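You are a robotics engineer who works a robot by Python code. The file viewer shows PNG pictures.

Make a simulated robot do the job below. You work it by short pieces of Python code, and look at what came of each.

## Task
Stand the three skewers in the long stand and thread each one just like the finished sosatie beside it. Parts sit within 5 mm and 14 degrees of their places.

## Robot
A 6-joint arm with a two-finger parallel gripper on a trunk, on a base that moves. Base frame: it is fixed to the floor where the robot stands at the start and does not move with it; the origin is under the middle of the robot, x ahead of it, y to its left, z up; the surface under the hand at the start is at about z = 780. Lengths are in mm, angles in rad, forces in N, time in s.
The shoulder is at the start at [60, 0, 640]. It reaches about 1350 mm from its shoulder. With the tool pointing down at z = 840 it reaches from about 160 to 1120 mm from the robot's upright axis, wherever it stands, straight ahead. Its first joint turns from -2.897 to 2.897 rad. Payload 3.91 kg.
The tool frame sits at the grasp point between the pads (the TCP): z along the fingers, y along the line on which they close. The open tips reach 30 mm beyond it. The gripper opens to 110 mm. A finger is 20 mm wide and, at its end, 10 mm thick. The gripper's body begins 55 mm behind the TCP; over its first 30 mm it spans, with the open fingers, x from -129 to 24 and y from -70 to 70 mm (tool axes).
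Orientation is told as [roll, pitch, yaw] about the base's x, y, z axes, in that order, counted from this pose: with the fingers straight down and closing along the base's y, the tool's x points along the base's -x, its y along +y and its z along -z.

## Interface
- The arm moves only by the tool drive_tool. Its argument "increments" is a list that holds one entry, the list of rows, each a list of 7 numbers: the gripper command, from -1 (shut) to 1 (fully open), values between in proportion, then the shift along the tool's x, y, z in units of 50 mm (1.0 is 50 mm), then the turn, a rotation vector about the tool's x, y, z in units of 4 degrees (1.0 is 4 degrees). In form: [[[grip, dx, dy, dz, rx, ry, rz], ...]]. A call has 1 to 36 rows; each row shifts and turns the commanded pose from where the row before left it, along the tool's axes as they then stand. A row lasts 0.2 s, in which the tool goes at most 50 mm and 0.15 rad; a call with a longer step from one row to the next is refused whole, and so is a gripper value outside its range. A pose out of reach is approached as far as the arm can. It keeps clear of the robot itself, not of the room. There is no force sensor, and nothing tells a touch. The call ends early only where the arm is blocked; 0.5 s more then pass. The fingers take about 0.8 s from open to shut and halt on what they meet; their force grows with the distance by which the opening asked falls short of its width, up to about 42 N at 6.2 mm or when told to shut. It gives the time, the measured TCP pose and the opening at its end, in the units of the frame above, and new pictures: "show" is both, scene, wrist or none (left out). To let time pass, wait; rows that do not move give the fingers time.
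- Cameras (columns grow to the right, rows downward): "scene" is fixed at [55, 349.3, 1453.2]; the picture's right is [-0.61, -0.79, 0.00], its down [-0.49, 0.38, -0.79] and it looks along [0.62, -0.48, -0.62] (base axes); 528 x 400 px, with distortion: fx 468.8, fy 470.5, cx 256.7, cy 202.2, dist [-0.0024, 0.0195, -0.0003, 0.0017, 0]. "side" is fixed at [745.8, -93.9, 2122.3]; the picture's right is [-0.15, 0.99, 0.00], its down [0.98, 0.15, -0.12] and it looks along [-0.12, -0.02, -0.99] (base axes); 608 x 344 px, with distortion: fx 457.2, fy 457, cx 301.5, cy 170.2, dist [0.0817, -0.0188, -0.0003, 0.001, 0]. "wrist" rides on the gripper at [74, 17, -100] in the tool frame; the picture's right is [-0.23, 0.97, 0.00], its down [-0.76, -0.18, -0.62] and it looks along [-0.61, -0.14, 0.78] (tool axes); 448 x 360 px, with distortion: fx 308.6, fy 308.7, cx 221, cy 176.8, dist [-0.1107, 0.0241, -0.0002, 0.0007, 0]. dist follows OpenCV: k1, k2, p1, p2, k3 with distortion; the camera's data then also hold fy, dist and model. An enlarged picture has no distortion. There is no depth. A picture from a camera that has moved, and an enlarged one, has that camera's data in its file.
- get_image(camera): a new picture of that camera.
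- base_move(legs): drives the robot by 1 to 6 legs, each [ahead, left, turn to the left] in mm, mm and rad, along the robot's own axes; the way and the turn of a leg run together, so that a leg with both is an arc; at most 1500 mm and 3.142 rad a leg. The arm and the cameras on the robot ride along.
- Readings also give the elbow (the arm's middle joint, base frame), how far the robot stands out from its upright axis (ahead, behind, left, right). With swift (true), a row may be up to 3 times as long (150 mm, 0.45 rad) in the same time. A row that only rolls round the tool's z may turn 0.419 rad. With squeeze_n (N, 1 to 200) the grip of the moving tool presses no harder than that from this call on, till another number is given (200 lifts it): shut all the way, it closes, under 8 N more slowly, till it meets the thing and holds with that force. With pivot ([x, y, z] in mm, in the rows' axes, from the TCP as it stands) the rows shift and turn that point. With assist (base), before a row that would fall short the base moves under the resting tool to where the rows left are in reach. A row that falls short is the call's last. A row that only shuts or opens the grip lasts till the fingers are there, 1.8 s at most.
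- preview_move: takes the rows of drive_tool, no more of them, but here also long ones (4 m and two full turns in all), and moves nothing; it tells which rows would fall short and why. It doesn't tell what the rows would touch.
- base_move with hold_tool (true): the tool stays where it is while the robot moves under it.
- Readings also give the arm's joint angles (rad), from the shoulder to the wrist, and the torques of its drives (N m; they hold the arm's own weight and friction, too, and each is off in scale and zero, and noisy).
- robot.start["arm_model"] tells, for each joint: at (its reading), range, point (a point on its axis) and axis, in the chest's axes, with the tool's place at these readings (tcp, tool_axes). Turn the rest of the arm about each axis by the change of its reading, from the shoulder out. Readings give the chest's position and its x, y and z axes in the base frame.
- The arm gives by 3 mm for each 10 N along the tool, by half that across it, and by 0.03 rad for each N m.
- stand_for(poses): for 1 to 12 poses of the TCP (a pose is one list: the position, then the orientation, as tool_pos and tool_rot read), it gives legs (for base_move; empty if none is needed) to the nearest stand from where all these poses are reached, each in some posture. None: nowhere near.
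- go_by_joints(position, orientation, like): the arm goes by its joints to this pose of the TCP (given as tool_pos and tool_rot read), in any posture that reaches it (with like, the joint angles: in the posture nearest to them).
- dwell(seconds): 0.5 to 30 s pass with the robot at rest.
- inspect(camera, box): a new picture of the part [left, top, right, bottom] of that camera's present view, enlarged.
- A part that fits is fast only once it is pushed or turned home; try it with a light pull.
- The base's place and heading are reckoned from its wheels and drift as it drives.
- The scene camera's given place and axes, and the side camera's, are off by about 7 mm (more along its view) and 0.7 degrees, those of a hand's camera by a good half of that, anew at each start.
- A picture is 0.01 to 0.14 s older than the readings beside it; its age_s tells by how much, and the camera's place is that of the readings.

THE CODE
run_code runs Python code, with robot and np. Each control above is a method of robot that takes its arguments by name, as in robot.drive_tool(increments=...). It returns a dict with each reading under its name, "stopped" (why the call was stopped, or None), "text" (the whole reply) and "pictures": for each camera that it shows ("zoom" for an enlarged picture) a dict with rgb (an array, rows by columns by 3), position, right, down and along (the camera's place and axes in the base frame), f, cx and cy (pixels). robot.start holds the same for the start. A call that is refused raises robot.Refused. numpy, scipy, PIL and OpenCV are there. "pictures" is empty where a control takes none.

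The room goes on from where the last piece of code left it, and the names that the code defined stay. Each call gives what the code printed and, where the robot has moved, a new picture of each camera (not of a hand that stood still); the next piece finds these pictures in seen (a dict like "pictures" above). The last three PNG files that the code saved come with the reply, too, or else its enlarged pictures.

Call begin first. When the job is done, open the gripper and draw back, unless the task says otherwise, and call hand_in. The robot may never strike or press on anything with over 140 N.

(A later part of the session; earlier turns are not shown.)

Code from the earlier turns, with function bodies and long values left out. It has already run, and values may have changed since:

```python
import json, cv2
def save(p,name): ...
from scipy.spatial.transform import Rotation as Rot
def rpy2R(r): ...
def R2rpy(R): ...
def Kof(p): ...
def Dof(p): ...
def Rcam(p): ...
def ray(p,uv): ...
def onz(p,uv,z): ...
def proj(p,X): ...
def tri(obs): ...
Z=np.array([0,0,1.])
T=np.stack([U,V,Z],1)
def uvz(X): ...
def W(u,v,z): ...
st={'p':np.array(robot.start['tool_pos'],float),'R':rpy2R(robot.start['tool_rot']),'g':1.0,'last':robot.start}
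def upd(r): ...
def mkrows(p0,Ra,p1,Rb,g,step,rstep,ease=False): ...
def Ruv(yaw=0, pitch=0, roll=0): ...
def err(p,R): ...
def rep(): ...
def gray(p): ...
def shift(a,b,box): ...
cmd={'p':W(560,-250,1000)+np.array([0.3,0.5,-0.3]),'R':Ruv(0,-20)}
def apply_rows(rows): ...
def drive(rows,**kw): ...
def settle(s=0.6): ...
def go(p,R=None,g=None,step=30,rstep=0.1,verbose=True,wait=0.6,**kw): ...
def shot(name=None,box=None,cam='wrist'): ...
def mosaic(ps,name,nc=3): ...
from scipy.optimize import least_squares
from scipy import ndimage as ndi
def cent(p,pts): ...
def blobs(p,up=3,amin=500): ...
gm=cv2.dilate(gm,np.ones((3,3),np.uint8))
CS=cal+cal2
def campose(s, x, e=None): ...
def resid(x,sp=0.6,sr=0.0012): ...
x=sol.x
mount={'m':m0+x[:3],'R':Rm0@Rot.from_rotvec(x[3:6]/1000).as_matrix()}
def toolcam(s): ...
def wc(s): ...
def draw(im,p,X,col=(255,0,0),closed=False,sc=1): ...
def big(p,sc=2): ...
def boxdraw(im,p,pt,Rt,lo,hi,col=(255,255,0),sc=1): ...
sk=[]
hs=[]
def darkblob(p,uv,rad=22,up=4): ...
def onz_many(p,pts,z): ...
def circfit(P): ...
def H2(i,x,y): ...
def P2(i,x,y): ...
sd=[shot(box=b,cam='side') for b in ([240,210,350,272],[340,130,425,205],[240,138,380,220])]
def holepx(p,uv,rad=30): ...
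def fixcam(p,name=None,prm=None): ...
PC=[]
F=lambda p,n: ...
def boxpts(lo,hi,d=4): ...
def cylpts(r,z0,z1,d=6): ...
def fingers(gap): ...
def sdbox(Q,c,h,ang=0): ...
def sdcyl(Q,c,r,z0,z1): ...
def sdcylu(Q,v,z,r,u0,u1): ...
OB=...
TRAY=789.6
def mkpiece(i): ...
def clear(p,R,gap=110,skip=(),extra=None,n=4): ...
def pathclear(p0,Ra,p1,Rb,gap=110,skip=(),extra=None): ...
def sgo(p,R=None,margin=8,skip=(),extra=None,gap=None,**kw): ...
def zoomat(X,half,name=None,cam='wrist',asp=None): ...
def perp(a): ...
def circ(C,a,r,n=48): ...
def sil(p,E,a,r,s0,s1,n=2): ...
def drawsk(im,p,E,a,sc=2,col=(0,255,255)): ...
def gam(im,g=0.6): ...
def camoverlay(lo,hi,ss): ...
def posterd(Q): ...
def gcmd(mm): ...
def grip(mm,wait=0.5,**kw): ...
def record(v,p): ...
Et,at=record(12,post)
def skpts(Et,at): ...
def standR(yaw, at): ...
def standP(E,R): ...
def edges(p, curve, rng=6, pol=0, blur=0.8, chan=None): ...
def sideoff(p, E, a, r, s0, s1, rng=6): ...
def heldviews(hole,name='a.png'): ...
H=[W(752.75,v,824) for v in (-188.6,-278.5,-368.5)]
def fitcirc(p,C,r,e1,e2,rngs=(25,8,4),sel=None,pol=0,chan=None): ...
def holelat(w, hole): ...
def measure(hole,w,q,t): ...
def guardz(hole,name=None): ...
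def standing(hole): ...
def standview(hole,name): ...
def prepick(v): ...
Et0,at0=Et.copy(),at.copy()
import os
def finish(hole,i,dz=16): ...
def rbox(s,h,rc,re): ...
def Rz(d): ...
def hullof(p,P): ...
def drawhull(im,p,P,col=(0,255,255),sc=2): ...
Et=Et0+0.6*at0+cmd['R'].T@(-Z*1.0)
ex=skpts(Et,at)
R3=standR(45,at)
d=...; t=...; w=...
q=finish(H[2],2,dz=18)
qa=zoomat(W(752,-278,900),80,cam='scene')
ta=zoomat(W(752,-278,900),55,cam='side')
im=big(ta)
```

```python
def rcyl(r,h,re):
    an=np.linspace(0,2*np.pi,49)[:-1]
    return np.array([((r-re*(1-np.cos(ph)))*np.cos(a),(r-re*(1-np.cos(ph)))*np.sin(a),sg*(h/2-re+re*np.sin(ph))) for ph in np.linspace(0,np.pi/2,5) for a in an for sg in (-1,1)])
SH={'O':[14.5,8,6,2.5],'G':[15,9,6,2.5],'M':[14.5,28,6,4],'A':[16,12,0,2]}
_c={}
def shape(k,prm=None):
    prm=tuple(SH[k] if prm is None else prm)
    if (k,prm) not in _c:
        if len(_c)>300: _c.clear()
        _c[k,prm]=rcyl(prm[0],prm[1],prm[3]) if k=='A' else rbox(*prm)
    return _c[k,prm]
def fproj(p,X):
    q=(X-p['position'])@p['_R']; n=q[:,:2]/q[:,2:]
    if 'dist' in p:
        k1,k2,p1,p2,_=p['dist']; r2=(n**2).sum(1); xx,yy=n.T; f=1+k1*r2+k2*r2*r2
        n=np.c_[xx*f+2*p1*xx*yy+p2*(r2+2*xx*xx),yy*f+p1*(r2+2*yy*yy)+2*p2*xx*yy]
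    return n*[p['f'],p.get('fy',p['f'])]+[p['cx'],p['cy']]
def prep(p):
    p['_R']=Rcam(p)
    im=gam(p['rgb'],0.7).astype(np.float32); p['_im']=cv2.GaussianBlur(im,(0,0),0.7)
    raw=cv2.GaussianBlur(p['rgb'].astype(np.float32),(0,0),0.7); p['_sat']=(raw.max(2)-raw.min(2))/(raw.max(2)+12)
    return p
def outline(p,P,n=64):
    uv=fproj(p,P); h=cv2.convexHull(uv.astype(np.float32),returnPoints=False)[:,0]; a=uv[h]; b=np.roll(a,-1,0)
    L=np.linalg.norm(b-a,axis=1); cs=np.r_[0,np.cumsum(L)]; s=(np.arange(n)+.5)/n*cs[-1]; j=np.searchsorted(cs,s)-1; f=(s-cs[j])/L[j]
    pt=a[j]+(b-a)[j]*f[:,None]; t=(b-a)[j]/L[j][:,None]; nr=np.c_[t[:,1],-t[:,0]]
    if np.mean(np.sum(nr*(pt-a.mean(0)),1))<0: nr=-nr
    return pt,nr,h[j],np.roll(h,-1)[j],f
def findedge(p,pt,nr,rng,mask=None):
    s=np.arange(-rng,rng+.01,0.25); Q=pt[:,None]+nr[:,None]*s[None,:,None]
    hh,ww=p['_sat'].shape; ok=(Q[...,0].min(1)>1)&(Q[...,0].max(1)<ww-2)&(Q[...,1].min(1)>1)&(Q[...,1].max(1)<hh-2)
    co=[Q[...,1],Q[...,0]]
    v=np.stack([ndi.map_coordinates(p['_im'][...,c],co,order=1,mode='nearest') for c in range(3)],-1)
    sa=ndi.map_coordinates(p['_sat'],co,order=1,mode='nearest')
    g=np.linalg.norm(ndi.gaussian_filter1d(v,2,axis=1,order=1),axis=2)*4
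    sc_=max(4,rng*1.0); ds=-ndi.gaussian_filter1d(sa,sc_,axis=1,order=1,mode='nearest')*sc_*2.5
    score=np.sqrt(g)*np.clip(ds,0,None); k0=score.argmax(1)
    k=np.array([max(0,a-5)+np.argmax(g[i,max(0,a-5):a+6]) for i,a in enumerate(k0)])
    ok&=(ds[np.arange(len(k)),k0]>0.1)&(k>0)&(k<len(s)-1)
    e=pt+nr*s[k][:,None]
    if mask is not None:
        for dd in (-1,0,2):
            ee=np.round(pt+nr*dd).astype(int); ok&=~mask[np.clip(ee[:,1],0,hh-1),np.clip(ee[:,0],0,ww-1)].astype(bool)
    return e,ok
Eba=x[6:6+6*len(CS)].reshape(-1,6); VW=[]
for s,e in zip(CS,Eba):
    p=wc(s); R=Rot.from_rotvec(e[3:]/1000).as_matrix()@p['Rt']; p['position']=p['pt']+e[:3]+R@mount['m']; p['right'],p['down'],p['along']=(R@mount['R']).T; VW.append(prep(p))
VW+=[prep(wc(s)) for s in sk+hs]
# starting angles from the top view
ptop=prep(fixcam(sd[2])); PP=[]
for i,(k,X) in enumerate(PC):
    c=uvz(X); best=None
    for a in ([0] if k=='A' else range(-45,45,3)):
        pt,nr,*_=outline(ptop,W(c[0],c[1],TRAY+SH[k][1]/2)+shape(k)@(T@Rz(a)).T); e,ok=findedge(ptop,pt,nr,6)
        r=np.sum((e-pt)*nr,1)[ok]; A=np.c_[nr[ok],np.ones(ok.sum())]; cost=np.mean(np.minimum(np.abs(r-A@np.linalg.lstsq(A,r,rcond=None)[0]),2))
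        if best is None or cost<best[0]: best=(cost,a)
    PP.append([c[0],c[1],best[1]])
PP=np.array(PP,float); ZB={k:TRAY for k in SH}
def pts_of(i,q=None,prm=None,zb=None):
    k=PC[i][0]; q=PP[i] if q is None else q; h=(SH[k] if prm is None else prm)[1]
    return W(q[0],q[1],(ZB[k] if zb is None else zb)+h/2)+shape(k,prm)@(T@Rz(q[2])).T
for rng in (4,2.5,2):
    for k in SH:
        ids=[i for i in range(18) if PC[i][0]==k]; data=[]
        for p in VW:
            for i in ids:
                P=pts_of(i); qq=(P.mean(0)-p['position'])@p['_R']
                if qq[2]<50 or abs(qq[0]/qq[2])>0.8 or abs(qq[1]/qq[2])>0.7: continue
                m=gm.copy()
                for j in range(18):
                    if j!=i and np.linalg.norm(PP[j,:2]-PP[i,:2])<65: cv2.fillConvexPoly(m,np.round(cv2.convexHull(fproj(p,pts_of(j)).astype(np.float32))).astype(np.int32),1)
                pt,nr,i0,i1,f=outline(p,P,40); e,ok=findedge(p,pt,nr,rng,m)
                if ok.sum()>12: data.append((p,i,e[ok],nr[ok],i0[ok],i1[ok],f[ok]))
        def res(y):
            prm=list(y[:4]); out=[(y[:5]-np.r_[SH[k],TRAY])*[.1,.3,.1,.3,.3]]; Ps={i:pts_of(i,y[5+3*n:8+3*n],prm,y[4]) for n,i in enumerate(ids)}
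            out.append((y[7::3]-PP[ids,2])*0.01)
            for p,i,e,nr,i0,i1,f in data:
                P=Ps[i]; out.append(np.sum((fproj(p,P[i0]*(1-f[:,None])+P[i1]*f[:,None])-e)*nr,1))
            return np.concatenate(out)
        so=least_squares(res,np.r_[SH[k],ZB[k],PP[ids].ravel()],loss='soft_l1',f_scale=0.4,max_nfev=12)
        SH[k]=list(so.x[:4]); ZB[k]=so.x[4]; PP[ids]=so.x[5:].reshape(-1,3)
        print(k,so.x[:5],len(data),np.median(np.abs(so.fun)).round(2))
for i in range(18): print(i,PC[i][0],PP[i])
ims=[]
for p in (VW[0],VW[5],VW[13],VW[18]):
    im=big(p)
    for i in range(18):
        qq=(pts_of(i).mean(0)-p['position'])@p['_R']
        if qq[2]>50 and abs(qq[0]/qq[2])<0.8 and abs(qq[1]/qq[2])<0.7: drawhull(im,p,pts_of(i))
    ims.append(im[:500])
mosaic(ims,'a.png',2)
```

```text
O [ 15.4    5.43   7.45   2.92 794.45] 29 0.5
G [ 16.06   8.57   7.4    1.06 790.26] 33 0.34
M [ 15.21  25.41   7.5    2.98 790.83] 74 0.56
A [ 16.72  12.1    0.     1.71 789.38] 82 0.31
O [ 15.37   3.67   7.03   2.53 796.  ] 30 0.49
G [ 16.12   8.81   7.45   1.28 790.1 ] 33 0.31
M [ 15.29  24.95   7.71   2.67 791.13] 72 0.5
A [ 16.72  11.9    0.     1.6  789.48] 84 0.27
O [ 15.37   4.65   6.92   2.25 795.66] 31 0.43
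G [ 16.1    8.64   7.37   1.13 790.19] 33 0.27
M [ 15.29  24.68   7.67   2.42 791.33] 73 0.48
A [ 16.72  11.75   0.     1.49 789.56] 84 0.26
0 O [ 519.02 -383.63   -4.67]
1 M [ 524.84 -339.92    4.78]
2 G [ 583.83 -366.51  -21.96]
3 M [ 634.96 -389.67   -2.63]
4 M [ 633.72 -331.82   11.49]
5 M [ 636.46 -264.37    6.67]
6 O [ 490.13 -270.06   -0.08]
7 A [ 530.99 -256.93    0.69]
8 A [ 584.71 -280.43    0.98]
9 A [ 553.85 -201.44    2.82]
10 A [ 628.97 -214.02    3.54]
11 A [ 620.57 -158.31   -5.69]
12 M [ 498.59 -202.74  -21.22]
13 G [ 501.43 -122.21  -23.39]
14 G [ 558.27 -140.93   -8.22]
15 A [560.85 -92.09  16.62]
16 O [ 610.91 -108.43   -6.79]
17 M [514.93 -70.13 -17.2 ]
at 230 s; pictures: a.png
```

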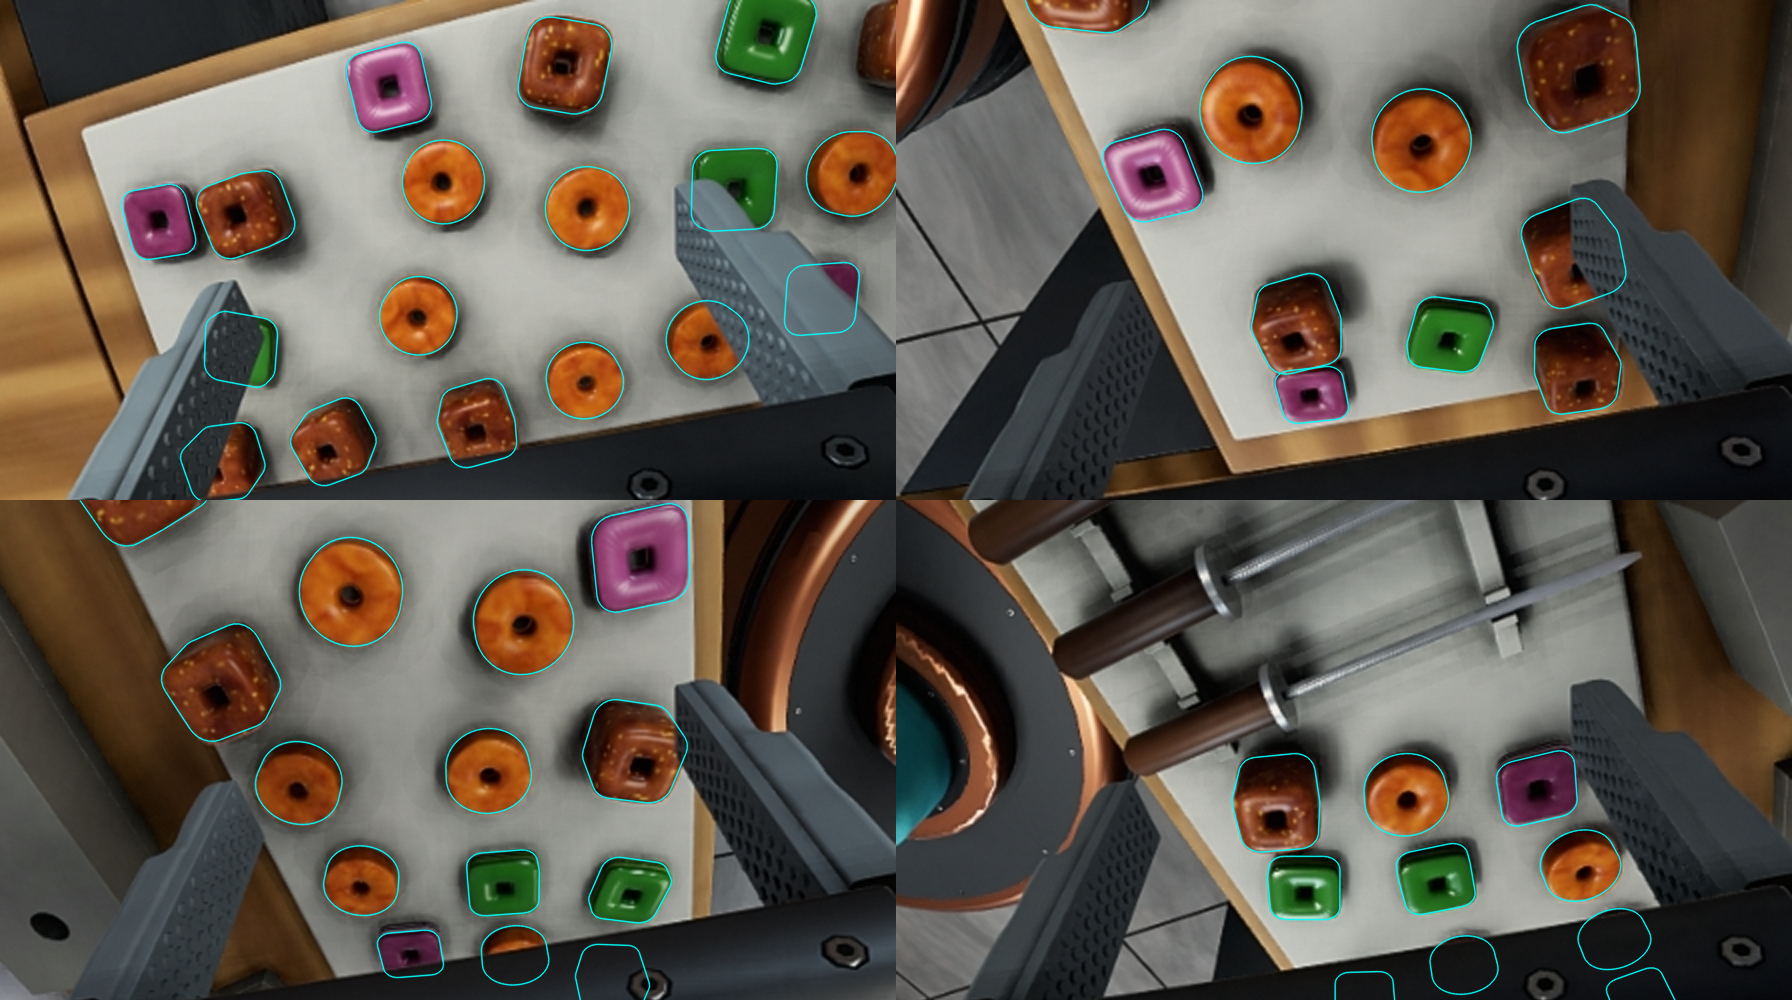

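```python
SH={'O':[15.2,10,7,2.5],'G':[16,10,7.4,2.5],'M':[15.2,26,7.5,3.5],'A':[16.7,12,0,1.8]}; ZB={k:TRAY for k in SH}; HT={k:SH[k][1] for k in SH}
def mkpiece(i):
    k=PC[i][0]; s,h,rc,re=SH[k]
    def f(Q):
        c=PP[i]
        if k=='A': return sdcyl(Q,c,s,TRAY,TRAY+h)
        a=np.radians(c[2]); q=Q[:,:2]-c[:2]; q=np.abs(np.c_[q[:,0]*np.cos(a)+q[:,1]*np.sin(a),-q[:,0]*np.sin(a)+q[:,1]*np.cos(a)])-(s-rc+1)
        d2=np.linalg.norm(np.maximum(q,0),axis=1)+np.minimum(q.max(1),0)-(rc-1); d=np.c_[d2,np.abs(Q[:,2]-TRAY-h/2)-h/2]
        return np.linalg.norm(np.maximum(d,0),axis=1)+np.minimum(d.max(1),0)
    return f
for i in range(18): OB['p%d'%i]=mkpiece(i)
AM=robot.start['arm_model']; CH=np.array([61.3,0,639.2])
def fk(q):
    M=np.eye(4)
    for j in range(7):
        if j==2: continue
        a=np.array(AM['axis'][j]); a=a/np.linalg.norm(a); R=Rot.from_rotvec(a*(q[j]-AM['at'][j])).as_matrix(); pt=np.array(AM['point'][j]); A=np.eye(4); A[:3,:3]=R; A[:3,3]=pt-R@pt; M=M@A
    return CH+M[:3,:3]@np.array(AM['tcp'])+M[:3,3],M[:3,:3]@np.array(AM['tool_axes']).T
print(fk(st['last']['joint angles'])[0],st['p'])
def ik(p,R,q0):
    def f(y):
        q=np.insert(y,2,0); a,b=fk(q); return np.r_[a-p,200*Rot.from_matrix(b@R.T).as_rotvec()]
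    return np.insert(least_squares(f,np.delete(q0,2),method='lm',xtol=1e-4).x,2,0)
def ikpath(way,q0):
    qs=[np.array(q0,float)]
    for (p0,Ra),(p1,Rb) in zip(way,way[1:]):
        rv=Rot.from_matrix(Ra.T@Rb).as_rotvec(); n=int(max(1,np.linalg.norm(p1-p0)/60,np.linalg.norm(rv)/0.2))
        for t in np.linspace(0,1,n+1)[1:]: qs.append(ik(p0+(p1-p0)*t,Ra@Rot.from_rotvec(rv*t).as_matrix(),qs[-1]))
    return np.array(qs)
PIT=38.; GAPZ=1.3
def grasp_pose(i,psi):
    k=PC[i][0]; R=Ruv(psi,PIT); d=W(np.cos(np.radians(psi)),np.sin(np.radians(psi)),0)
    # lowest pad corner: just behind the piece's axis, a little above the tray
    corner=W(PP[i,0],PP[i,1],TRAY+(GAPZ if k!='M' else 4.0))-d*(1.0 if k!='M' else 2.0)
    return corner-R@np.array([10,0,30.]),R
hub=(W(600,-270,950),Ruv(20,PIT)); qhub=ikpath([(cmd['p'],cmd['R']),hub],st['last']['joint angles'])[-1]; print('hub',qhub)
def options(i):
    k=PC[i][0]; out=[]
    for psi in ([PP[i,2]+90*j for j in (-1,0,1)] if k!='A' else range(-30,91,15)):
        P,R=grasp_pose(i,psi); c=min(clear(P+Z*dz,R,2*SH[k][0]+8,skip=('p%d'%i,'tray','table'),n=1)[0] for dz in (0,12,30,80))
        qs=ikpath([hub,(P+Z*80,R),(P,R)],qhub)
        out.append((round(psi),c[0],c[2],round(qs[:,5].min(),2),round(qs[:,3].max(),2),round(qs[:,5].max(),2)))
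    return out
for i in range(18): print(i,PC[i][0],[tuple(float(a) if not isinstance(a,str) else a for a in o) for o in options(i)])
```

```text
[ 692.68 -310.14 1006.07] [ 696.6 -312.5 1001.3]
hub [ 0.37 -0.1   0.    1.99  0.67  0.96 -1.27]
0 O [(-95.0, 8.5, 'p1', 0.57, 2.14, 1.03), (-5.0, -1.7, 'p1', 0.64, 2.22, 0.96), (85.0, 15.9, 'p2', 0.96, 1.99, 1.69)]
1 M [(-85.0, 14.3, 'p0', 0.57, 2.2, 0.97), (5.0, -0.9, 'p0', 0.72, 2.24, 0.96), (95.0, 15.3, 'p0', 0.96, 1.99, 1.72)]
2 G [(-112.0, 4.4, 'p3', 0.57, 2.07, 1.28), (-22.0, 11.8, 'p4', 0.4, 2.19, 0.96), (68.0, 6.2, 'p3', 0.96, 1.99, 1.51)]
3 M [(-93.0, 10.0, 'p2', 0.56, 2.04, 1.07), (-3.0, 6.6, 'p4', 0.6, 2.06, 0.96), (87.0, 9.8, 'p2', 0.96, 1.99, 1.7)]
4 M [(-79.0, 10.9, 'p2', 0.56, 2.05, 0.96), (11.0, 5.7, 'p3', 0.72, 2.08, 0.96), (101.0, 11.8, 'p2', 0.96, 1.99, 1.76)]
5 M [(-83.0, 7.4, 'p8', 0.56, 2.07, 1.07), (7.0, 5.0, 'p10', 0.59, 2.16, 0.96), (97.0, 7.4, 'p8', 0.96, 1.99, 1.67)]
6 O [(-90.0, -3.0, 'p7', 0.58, 2.28, 1.1), (0.0, 10.2, 'p7', 0.63, 2.37, 0.96), (90.0, -3.5, 'p7', 0.96, 2.04, 1.65)]
7 A [(-30.0, 3.1, 'p6', 0.37, 2.36, 0.96), (-15.0, 7.4, 'p12', 0.42, 2.35, 0.96), (0.0, 2.6, 'p12', 0.58, 2.33, 0.96), (15.0, 6.4, 'p12', 0.76, 2.29, 0.96), (30.0, 9.3, 'p12', 0.94, 2.24, 1.06), (45.0, 8.3, 'p8', 0.96, 2.18, 1.23), (60.0, 4.3, 'p6', 0.96, 2.12, 1.38), (75.0, -0.8, 'p6', 0.96, 2.05, 1.51), (90.0, -4.5, 'p6', 0.96, 2.0, 1.63)]
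8 A [(-30.0, 7.9, 'p5', 0.35, 2.27, 0.96), (-15.0, 13.5, 'p5', 0.4, 2.26, 0.96), (0.0, 20.8, 'p7', 0.56, 2.24, 0.96), (15.0, 14.6, 'p7', 0.74, 2.2, 0.96), (30.0, 9.0, 'p7', 0.93, 2.14, 1.04), (45.0, 8.1, 'p7', 0.96, 2.08, 1.21), (60.0, 7.1, 'p5', 0.96, 2.01, 1.37), (75.0, 4.1, 'p5', 0.96, 1.99, 1.51), (90.0, 5.9, 'p5', 0.96, 1.99, 1.63)]
9 A [(-30.0, 7.4, 'p12', 0.4, 2.36, 0.96), (-15.0, 11.6, 'p7', 0.38, 2.36, 0.96), (0.0, 8.6, 'p7', 0.5, 2.34, 0.96), (15.0, 10.0, 'p7', 0.68, 2.31, 0.96), (30.0, 6.6, 'p12', 0.87, 2.26, 0.99), (45.0, 0.7, 'p12', 0.96, 2.21, 1.16), (60.0, -2.2, 'p12', 0.96, 2.15, 1.31), (75.0, 1.3, 'p12', 0.96, 2.08, 1.46), (90.0, 5.1, 'p12', 0.96, 2.02, 1.58)]
10 A [(-30.0, 2.2, 'p5', 0.39, 2.24, 0.96), (-15.0, 1.7, 'p5', 0.35, 2.24, 0.96), (0.0, 2.5, 'p5', 0.47, 2.23, 0.96), (15.0, -1.4, 'p5', 0.64, 2.19, 0.96), (30.0, -4.0, 'p5', 0.83, 2.15, 0.96), (45.0, -3.7, 'p5', 0.96, 2.09, 1.12), (60.0, 0.7, 'p5', 0.96, 2.02, 1.29), (75.0, 5.8, 'p5', 0.96, 1.99, 1.44), (90.0, 10.9, 'p5', 0.96, 1.99, 1.58)]
11 A [(-30.0, 6.2, 'p16', 0.43, 2.27, 0.96), (-15.0, 2.1, 'p16', 0.35, 2.28, 0.96), (0.0, 3.0, 'p16', 0.42, 2.27, 0.96), (15.0, 2.0, 'p16', 0.59, 2.25, 0.96), (30.0, 2.0, 'p16', 0.78, 2.2, 0.96), (45.0, 4.5, 'p16', 0.96, 2.15, 1.07), (60.0, 8.3, 'p16', 0.96, 2.08, 1.24), (75.0, 15.0, 'p16', 0.96, 2.02, 1.39), (90.0, 16.1, 'p14', 0.96, 1.99, 1.53)]
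12 M [(-111.0, 8.2, 'p9', 0.59, 2.2, 1.41), (-21.0, 20.9, 'p6', 0.4, 2.43, 0.96), (69.0, 7.6, 'p9', 0.96, 2.18, 1.44)]
13 G [(-113.0, 11.8, 'p14', 0.6, 2.19, 1.51), (-23.0, 2.1, 'p17', 0.44, 2.46, 0.96), (67.0, 11.5, 'p14', 0.96, 2.27, 1.34)]
14 G [(-98.0, 11.2, 'p13', 0.59, 2.16, 1.35), (-8.0, 2.0, 'p15', 0.38, 2.38, 0.96), (82.0, 11.5, 'p13', 0.96, 2.11, 1.46)]
15 A [(-30.0, 0.5, 'p14', 0.52, 2.37, 0.96), (-15.0, 1.0, 'p14', 0.39, 2.39, 0.96), (0.0, 1.3, 'p14', 0.4, 2.39, 0.96), (15.0, -0.1, 'p17', 0.55, 2.37, 0.96), (30.0, -3.5, 'p17', 0.73, 2.33, 0.96), (45.0, -4.1, 'p17', 0.92, 2.29, 1.03), (60.0, -1.6, 'p17', 0.96, 2.23, 1.2), (75.0, 2.9, 'p17', 0.96, 2.17, 1.35), (90.0, 1.5, 'p17', 0.96, 2.11, 1.49)]
16 O [(-97.0, 5.8, 'p15', 0.59, 2.12, 1.37), (-7.0, 2.7, 'p11', 0.36, 2.31, 0.96), (83.0, 5.7, 'p15', 0.96, 2.04, 1.43)]
17 M [(-107.0, 4.5, 'p15', 0.6, 2.18, 1.51), (-17.0, 3.7, 'rack', 0.45, 2.45, 0.96), (73.0, 4.5, 'p15', 0.96, 2.26, 1.34)]
at 230 s; pictures: none, as the robot has not moved
```

```python
GUARD=853.; TIP=975.
stack=[0.,0.,0.]; used=set()
def standing2(j):
    c=uvz(H[j])
    return lambda Q:np.minimum.reduce([sdcyl(Q,c,8,824,850),sdcyl(Q,c,12.5,849,GUARD),sdcyl(Q,c,3.5,853,TIP+1)]+([sdcyl(Q,c,20.5,GUARD,GUARD+stack[j])] if stack[j] else []))
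for j in range(3): OB['st%d'%j]=standing2(j)
# threading headings, with the neighbours full
for j in range(3):
    out=[]
    for psi in (0,15,30,45):
        R=Ruv(psi,PIT); stack=[96.]*3; stack[j]=0
        out.append((psi,min(clear(np.r_[H[j][:2],z]-R@np.array([10,0,30.]),R,44,skip=('st%d'%j,),n=1)[0] for z in (855,900,985))))
    print(j,out,clear(np.r_[H[j][:2],855]-R@np.array([10,0,30.]),R,44,n=4))
stack=[0.,0.,0.]
def fingmask(p,pt,Rt,gap,sides=(-1,1),grow=1.0,body=True):
    m=np.zeros(p['rgb'].shape[:2],np.uint8); h=gap/2
    import itertools
    bx=[]
    for sg in sides: bx+=[((-10-grow,sg*(h-0.6),0),(10+grow,sg*(h+10+grow),30+grow)),((-11-grow,sg*(h-0.6),-55),(11+grow,sg*(h+15+grow),7))]
    if body: bx+=[((-25,-61,-104),(25,61,-54))]
    for lo,hi in bx:
        C=pt+np.array(list(itertools.product(*zip(lo,hi))),float)@Rt.T
        cv2.fillConvexPoly(m,np.round(cv2.convexHull(fproj(p,C).astype(np.float32))).astype(np.int32),1)
    return m
def fitshift(p,P,mask,rngs,sig,axis=Z,sigrot=0.01,n=96):
    # shift (3) and turn about axis of the point set P, to match its outline in picture p
    c=P.mean(0); y=np.zeros(4); mv=lambda y,Q:(Q-c)@Rot.from_rotvec(axis*np.radians(y[3])).as_matrix().T+c+y[:3]
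    for rng in rngs:
        pt,nr,i0,i1,f=outline(p,mv(y,P),n); e,ok=findedge(p,pt,nr,rng,mask)
        Q=(P[i0]*(1-f[:,None])+P[i1]*f[:,None])[ok]; mm=np.linalg.norm(c-p['position'])/p['f']
        def res(y): return np.r_[np.sum((fproj(p,mv(y,Q))-e[ok])*nr[ok],1)*mm/0.3*0.5,y[:3]/sig,y[3]/sigrot]
        def rho(z):
            k=ok.sum(); o=np.stack([z,np.ones_like(z),np.zeros_like(z)]); zz=z[:k]*4
            o[0,:k]=np.log1p(zz)/4; o[1,:k]=1/(1+zz); o[2,:k]=-4/(1+zz)**2; return o
        so=least_squares(res,y,loss=rho); y=so.x
    r=np.abs(so.fun[:ok.sum()])*0.6
    return y,mv(y,P),e[ok],(int(ok.sum()),round(float(np.median(r)),2) if len(r) else 9.)
def dots(im,e,col=(255,0,255),sc=2):
    for a in e: cv2.circle(im,(int((a[0]+.5)*sc),int((a[1]+.5)*sc)),2,col,-1)
def choose(i,want=30):
    o=options(i); good=[a for a in o if a[1]>=5 and a[3]>0.38 and a[5]<1.8]
    b=min(good,key=lambda a:abs(a[0]-want)) if good else max(o,key=lambda a:a[1])
    psi=b[0] if PC[i][0]=='A' else PP[i,2]+90*round((b[0]-PP[i,2])/90)
    print('piece',i,PC[i][0],'option',b); return psi
def lookpiece(i,gap):
    P=pts_of(i); w=prep(zoomat(P.mean(0),70))
    m=fingmask(w,w['pt'],w['Rt'],gap,body=False)
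    for j in range(18):
        if j!=i and j not in used and np.linalg.norm(PP[j,:2]-PP[i,:2])<120 and np.all(((pts_of(j)-w['position'])@w['_R'])[:,2]>20):
            cv2.fillConvexPoly(m,np.round(cv2.convexHull(fproj(w,pts_of(j)).astype(np.float32))).astype(np.int32),1)
    y,Pn,e,qual=fitshift(w,P,m,(18,9,5),np.array([1.,1.,1.]))
    im=gam(big(w),0.75); drawhull(im,w,Pn); dots(im,e)
    d=y[:3]-(w['pt']-cmd['p'])     # where the piece lies, against where the commanded pose expects it
    print(' look: shift',uvz(y[:3]),'needed',uvz(d),qual); return d,im,qual
def prepick2(i,psi=None):
    k=PC[i][0]; psi=choose(i) if psi is None else psi; P,R=grasp_pose(i,psi); gap=2*SH[k][0]+8
    st['g']=gcmd(gap)
    if np.linalg.norm(Rot.from_matrix(cmd['R'].T@R).as_rotvec())>1.0 or uvz(cmd['p'])[0]>640:
        sgo(W(min(600,uvz(P)[0]+30),uvz(P)[1],960),R,wait=0,verbose=False,gap=gap+6)
    sgo(P+Z*70,R,wait=0,verbose=False,gap=gap+6)
    up=14 if k!='M' else 27
    sgo(P+Z*up,R,margin=2,gap=gap,step=20,wait=0.8,verbose=False)
    d,im,qual=lookpiece(i,gap)
    cur.update(i=i,k=k,psi=psi,P=P,R=R,gap=gap,d=d,up=up)
    return im
cur={}
sgo(*hub)
im=prepick2(6); save(im,'a.png')
q=zoomat(pts_of(6).mean(0),44,cam='scene'); save(big(q),'b.png'); print(st['last']['joint angles'],st['last']['finger_gap'])
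```

```text
0 [(0, (5.7, 'lens', 'wall')), (15, (4.7, 'box', 'wall')), (30, (-2.6, 'body', 'st1')), (45, (-16.9, 'body', 'st1'))] [(-16.9, 'body', 'st1'), (6.0, 'box', 'wall'), (6.5, 'fing', 'st1'), (8.3, 'body', 'st0')]
1 [(0, (5.7, 'lens', 'wall')), (15, (4.7, 'box', 'wall')), (30, (-2.6, 'body', 'st2')), (45, (-16.8, 'body', 'st2'))] [(-16.8, 'body', 'st2'), (6.0, 'box', 'wall'), (6.5, 'fing', 'st2'), (8.3, 'body', 'st1')]
2 [(0, (5.7, 'lens', 'wall')), (15, (4.7, 'box', 'wall')), (30, (2.8, 'box', 'wall')), (45, (6.0, 'box', 'wall'))] [(6.0, 'box', 'wall'), (8.3, 'body', 'st2'), (9.7, 'fing', 'st2'), (31.0, 'fing', 'stand')]
clear (105.0, 'fing', 'p5', np.float64(1.0)) t 232.6 cmd [ 600. -270.  950.] err [1.97 0.05 1.  ] [ 0.02 -0.04 -0.02] gap 34.2
piece 6 O option (0, 10.2, 'p7', np.float64(0.63), np.float64(2.37), np.float64(0.96))
 look: shift [0. 0. 0.] needed [-2.6  -0.15 -1.37] (0, 9.0)
[0.468, -0.264, 0.0, 2.342, 0.719, 0.661, -1.203] 38.4
at 236 s; pictures: scene, wrist, side, a.png, b.png
```

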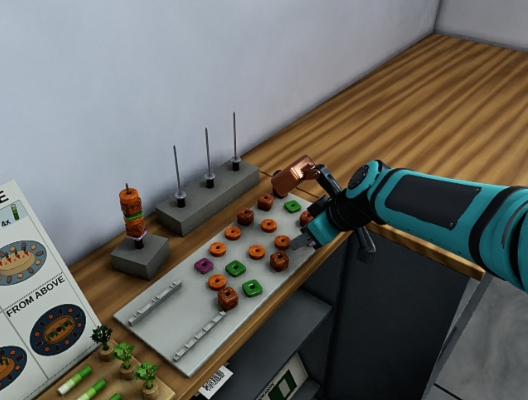

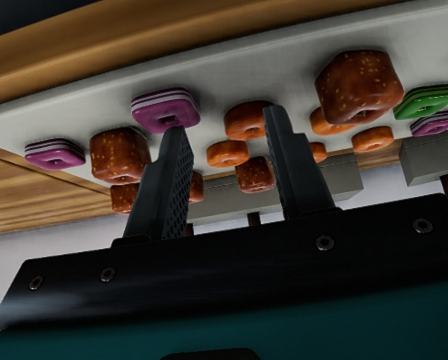

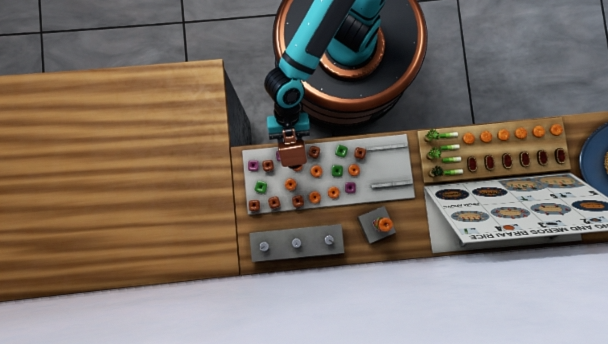

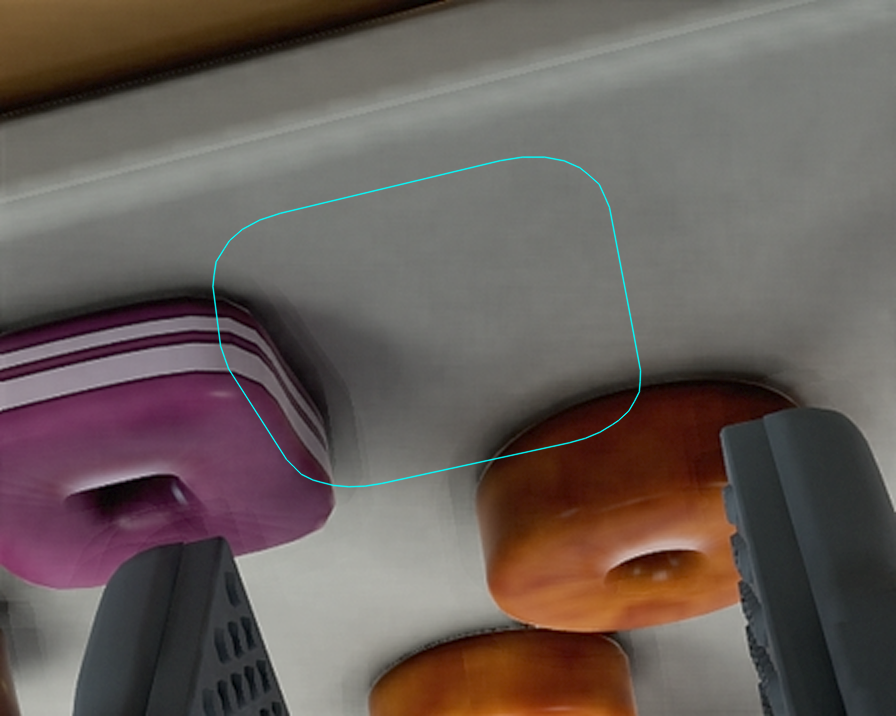

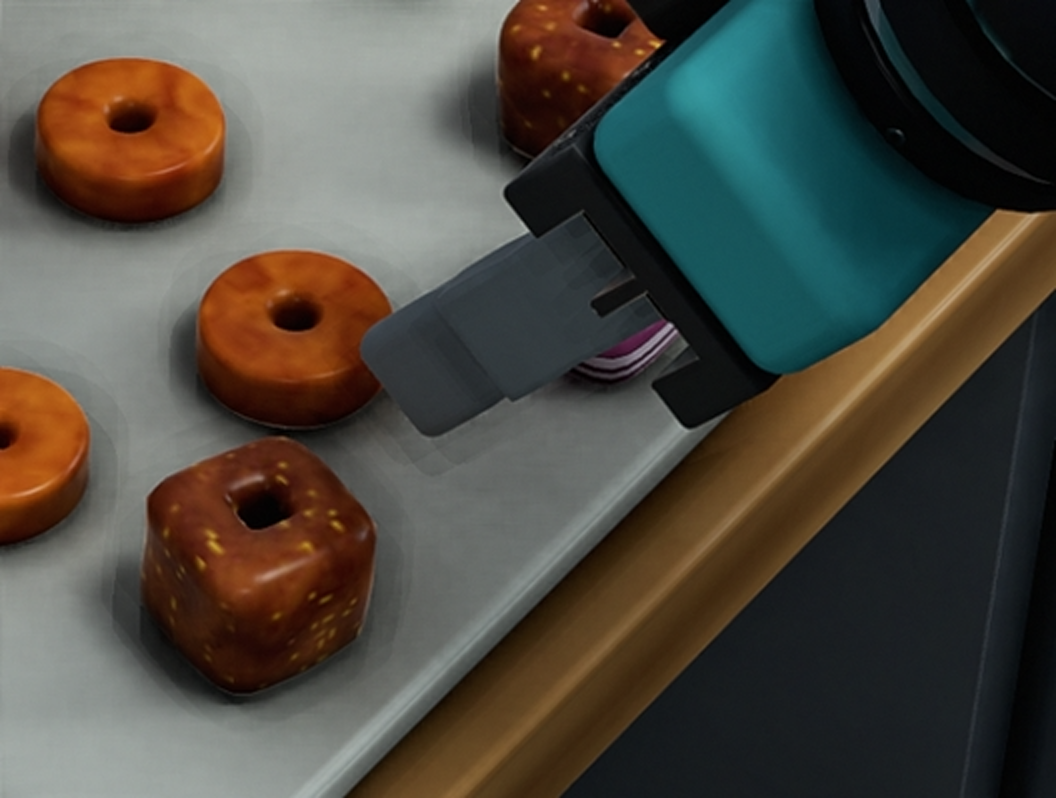

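```python
sgo(cmd['p']+Z*60,step=12,margin=2)
sgo(W(560,-520,980),Ruv(20,20))
t2=prep(fixcam(shot(box=[240,138,380,220],cam='side'))); s2=prep(fixcam(shot(box=[185,175,340,310],cam='scene')))
im=big(t2)
for i in range(18): drawhull(im,t2,pts_of(i))
save(im,'a.png'); im=big(s2)
for i in range(18): drawhull(im,s2,pts_of(i))
save(im,'b.png')
```

```text
clear (6.6, 'fing', 'p6', np.float64(0.0)) t 238.1 cmd [ 478.54 -270.04  894.7 ] err [ 1.71 -0.37  1.6 ] [ 0.09 -0.04  0.19] gap 38.4
clear (54.7, 'fing', 'p12', np.float64(0.0)) t 241.3 cmd [ 560. -520.  980.] err [ 1.    0.55 -0.8 ] [ 0.2  -0.23 -0.1 ] gap 38.4
at 241 s; pictures: scene, wrist, side, a.png, b.png
```

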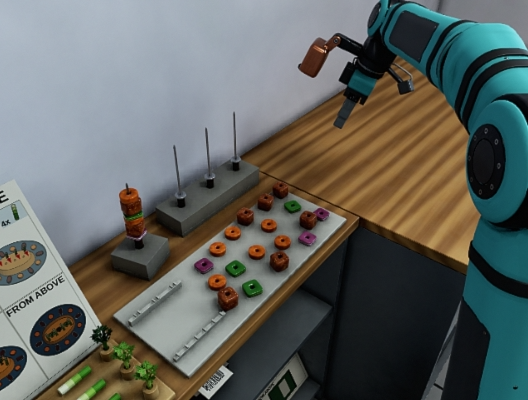

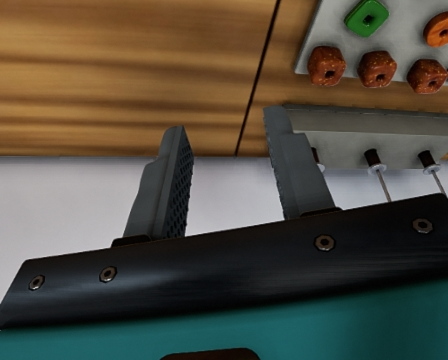

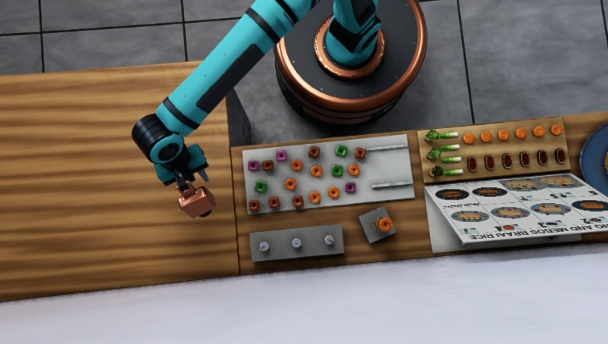

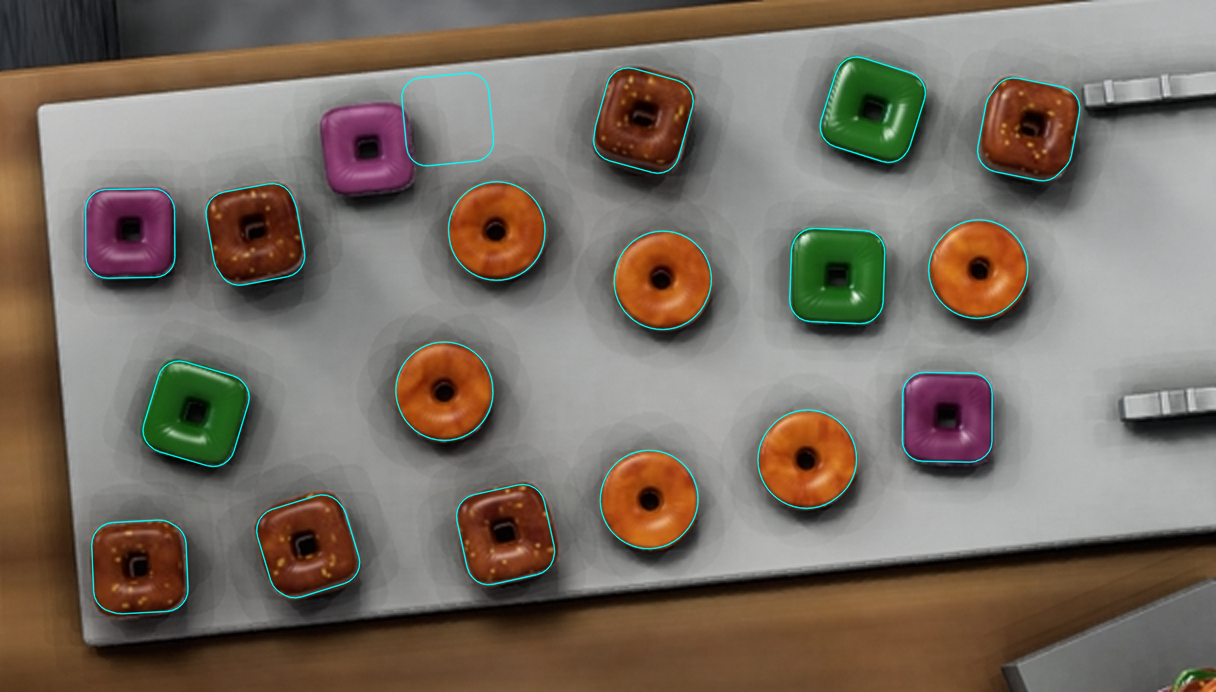

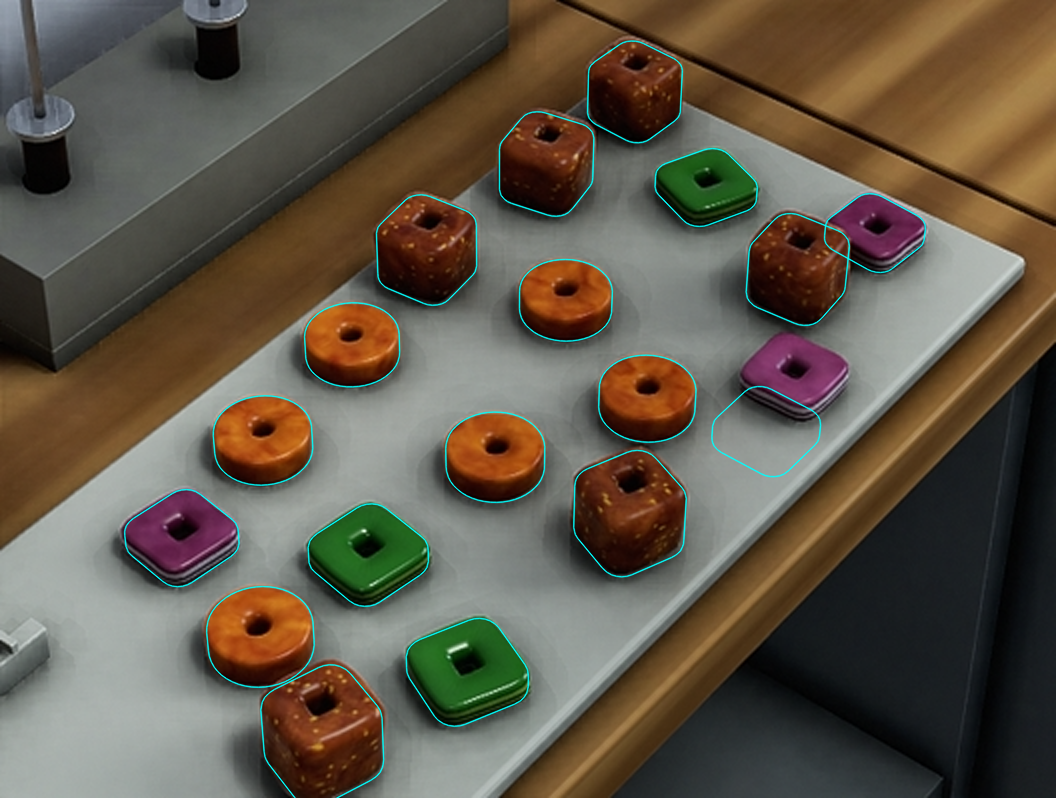

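```python
SH['M']=[15.2,27.5,7.5,4.]; HT['M']=27.5
for i in range(18): OB['p%d'%i]=mkpiece(i)
X=uvz(onz(t2,(368/2,147/2),TRAY+8)); PP[6,:2]=X[:2]
for p in (t2,s2):
    y,Pn,e,ql=fitshift(p,pts_of(6),None,(6,4,3),np.array([3,3,0.2]),sigrot=5); print(uvz(y[:3]),y[3],ql); 
    if p is t2: PP[6]+=np.r_[uvz(y[:3])[:2],y[3]]
PP[6,:2]+=uvz(y[:3])[:2]/2; print(PP[6])
PIT=44.
hub=(W(600,-270,950),Ruv(15,PIT)); qhub=ikpath([(cmd['p'],cmd['R']),hub],st['last']['joint angles'])[-1]; print('hub',qhub)
for j in range(3):
    out=[]
    for psi in (0,5,10,15,20):
        R=Ruv(psi,PIT); stack=[97.]*3; stack[j]=0
        out.append((psi,min(clear(np.r_[H[j][:2],z]-R@np.array([10,0,30.]),R,44,skip=('st%d'%j,),n=1)[0] for z in (855,900,985))))
    R=Ruv(10,PIT); print(j,out,ikpath([hub]+[(np.r_[H[j][:2],z]-R@np.array([10,0,30.]),R) for z in (990,855)],qhub)[-4:])
stack=[0.,0.,0.]
for i in range(18): print(i,PC[i][0],[(o[0],o[1],float(o[3])) for o in options(i)])
```

```text
[-0.3  -0.93  0.01] 0.27944569517460377 (96, 0.29)
[1.   0.12 0.01] 2.0586077630880792 (77, 0.19)
[ 498.07 -299.13    0.2 ]
hub [ 0.38 -0.13  0.    2.04  0.79  0.86 -1.3 ]
0 [(0, (21.3, 'lens', 'wall')), (5, (19.4, 'body', 'st1')), (10, (13.8, 'body', 'st1')), (15, (8.6, 'body', 'st1')), (20, (4.3, 'body', 'st1'))] [[ 0.24 -0.09  0.    1.93  0.68  0.79 -1.07]
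 [ 0.11 -0.02  0.    1.8   0.54  0.75 -0.82]
 [ 0.11 -0.    0.    1.9   0.63  0.64 -0.92]
 [ 0.11  0.03  0.    1.99  0.74  0.55 -1.07]]
1 [(0, (21.3, 'lens', 'wall')), (5, (19.4, 'body', 'st2')), (10, (13.8, 'body', 'st2')), (15, (8.7, 'body', 'st2')), (20, (4.4, 'body', 'st2'))] [[ 0.31 -0.05  0.    1.89  0.71  0.83 -1.14]
 [ 0.25  0.04  0.    1.73  0.63  0.83 -0.97]
 [ 0.25  0.06  0.    1.84  0.7   0.73 -1.08]
 [ 0.25  0.09  0.    1.93  0.81  0.64 -1.21]]
2 [(0, (21.3, 'lens', 'wall')), (5, (21.3, 'lens', 'wall')), (10, (21.6, 'lens', 'wall')), (15, (19.8, 'box', 'wall')), (20, (18.3, 'box', 'wall'))] [[ 0.37  0.03  0.    1.78  0.72  0.88 -1.16]
 [ 0.37  0.12  0.    1.64  0.67  0.91 -1.08]
 [ 0.37  0.14  0.    1.74  0.74  0.82 -1.19]
 [ 0.37  0.17  0.    1.83  0.83  0.73 -1.31]]
0 O [(-95, 4.3, 0.44), (-5, -1.7, 0.62), (85, 16.4, 0.86)]
1 M [(-85, 13.2, 0.45), (5, -1.0, 0.72), (95, 12.8, 0.86)]
2 G [(-112, 3.6, 0.44), (-22, 12.9, 0.3), (68, 6.3, 0.86)]
3 M [(-93, 9.5, 0.44), (-3, 6.6, 0.56), (87, 10.5, 0.86)]
4 M [(-79, 12.3, 0.43), (11, 5.7, 0.71), (101, 10.2, 0.86)]
5 M [(-83, 7.6, 0.44), (7, 5.0, 0.56), (97, 7.4, 0.86)]
6 O [(-90, 9.2, 0.45), (0, -1.1, 0.64), (90, -1.0, 0.86)]
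7 A [(-30, 3.7, 0.24), (-15, 2.4, 0.32), (0, 0.8, 0.54), (15, 6.4, 0.77), (30, 9.5, 0.86), (45, 9.1, 0.86), (60, 10.9, 0.86), (75, 9.6, 0.86), (90, 6.2, 0.86)]
8 A [(-30, 9.0, 0.22), (-15, 14.9, 0.3), (0, 17.2, 0.52), (15, 11.8, 0.74), (30, 6.7, 0.86), (45, 6.4, 0.86), (60, 8.4, 0.86), (75, 4.6, 0.86), (90, 6.0, 0.86)]
9 A [(-30, 2.3, 0.29), (-15, 7.6, 0.26), (0, 6.9, 0.45), (15, 6.5, 0.67), (30, 1.5, 0.86), (45, -2.6, 0.86), (60, -3.2, 0.86), (75, 1.3, 0.86), (90, 5.3, 0.86)]
10 A [(-30, 3.1, 0.29), (-15, 2.2, 0.22), (0, 2.5, 0.4), (15, -1.5, 0.63), (30, -5.3, 0.84), (45, -5.3, 0.86), (60, -3.2, 0.86), (75, 1.2, 0.86), (90, 5.8, 0.86)]
11 A [(-30, 4.5, 0.35), (-15, 1.6, 0.22), (0, 3.0, 0.34), (15, 2.1, 0.56), (30, 3.3, 0.78), (45, 6.0, 0.86), (60, 10.2, 0.86), (75, 16.0, 0.86), (90, 15.5, 0.86)]
12 M [(-111, 7.4, 0.47), (-21, 22.7, 0.27), (69, 8.7, 0.86)]
13 G [(-113, 7.3, 0.46), (-23, 2.1, 0.34), (67, 11.7, 0.86)]
14 G [(-98, 9.8, 0.45), (-8, 2.0, 0.26), (82, 12.1, 0.86)]
15 A [(-30, 1.3, 0.44), (-15, 1.3, 0.27), (0, 1.0, 0.3), (15, -3.2, 0.51), (30, -5.3, 0.73), (45, -5.9, 0.86), (60, -1.9, 0.86), (75, 3.2, 0.86), (90, 1.9, 0.86)]
16 O [(-97, 5.7, 0.45), (-7, 3.2, 0.23), (83, 5.8, 0.86)]
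17 M [(-107, 4.5, 0.46), (-17, 2.5, 0.35), (73, 4.5, 0.86)]
at 241 s; pictures: none, as the robot has not moved
```

```python
def choose(i,want=20):
    o=options(i); good=[a for a in o if a[1]>=5 and a[3]>0.42 and a[5]<1.85 and a[0]>-40]
    b=min(good,key=lambda a:abs(a[0]-want)) if good else max([a for a in o if a[3]>0.33 and a[0]>-40],key=lambda a:a[1])
    psi=b[0] if PC[i][0]=='A' else PP[i,2]+90*round((b[0]-PP[i,2])/90)
    print('piece',i,PC[i][0],'heading %.0f clear %.1f %s'%(psi,b[1],b[2])); return psi
def prepick2(i,psi=None):
    k=PC[i][0]; psi=choose(i) if psi is None else psi; P,R=grasp_pose(i,psi); gap=2*SH[k][0]+8
    st['g']=gcmd(gap); Pu=uvz(P)
    sgo(W(min(590,Pu[0]),Pu[1],940),R,wait=0,verbose=False,gap=gap+6,step=25,rstep=0.08)
    sgo(P+Z*60,R,wait=0,verbose=False,gap=gap+6,step=25)
    up=15 if k!='M' else 29
    sgo(P+Z*up,R,margin=2,gap=gap,step=12,wait=0.8,verbose=False)
    d,im,qual=lookpiece(i,gap)
    cur.update(i=i,k=k,psi=psi,P=P,R=R,gap=gap,d=d,up=up,qual=qual)
    return im
im=prepick2(0); save(im,'a.png')
q=zoomat(pts_of(0).mean(0),44,cam='scene'); save(big(q),'b.png'); print(st['last']['joint angles'],st['last']['finger_gap'])
```

```text
piece 0 O heading 85 clear 16.4 p2
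 look: shift [-0.18  0.96  1.67] needed [-1.07  1.97  0.83] (54, 0.11)
[0.621, 0.237, 0.0, 1.827, 0.518, 1.66, -2.473] 38.4
at 248 s; pictures: scene, wrist, side, a.png, b.png
```

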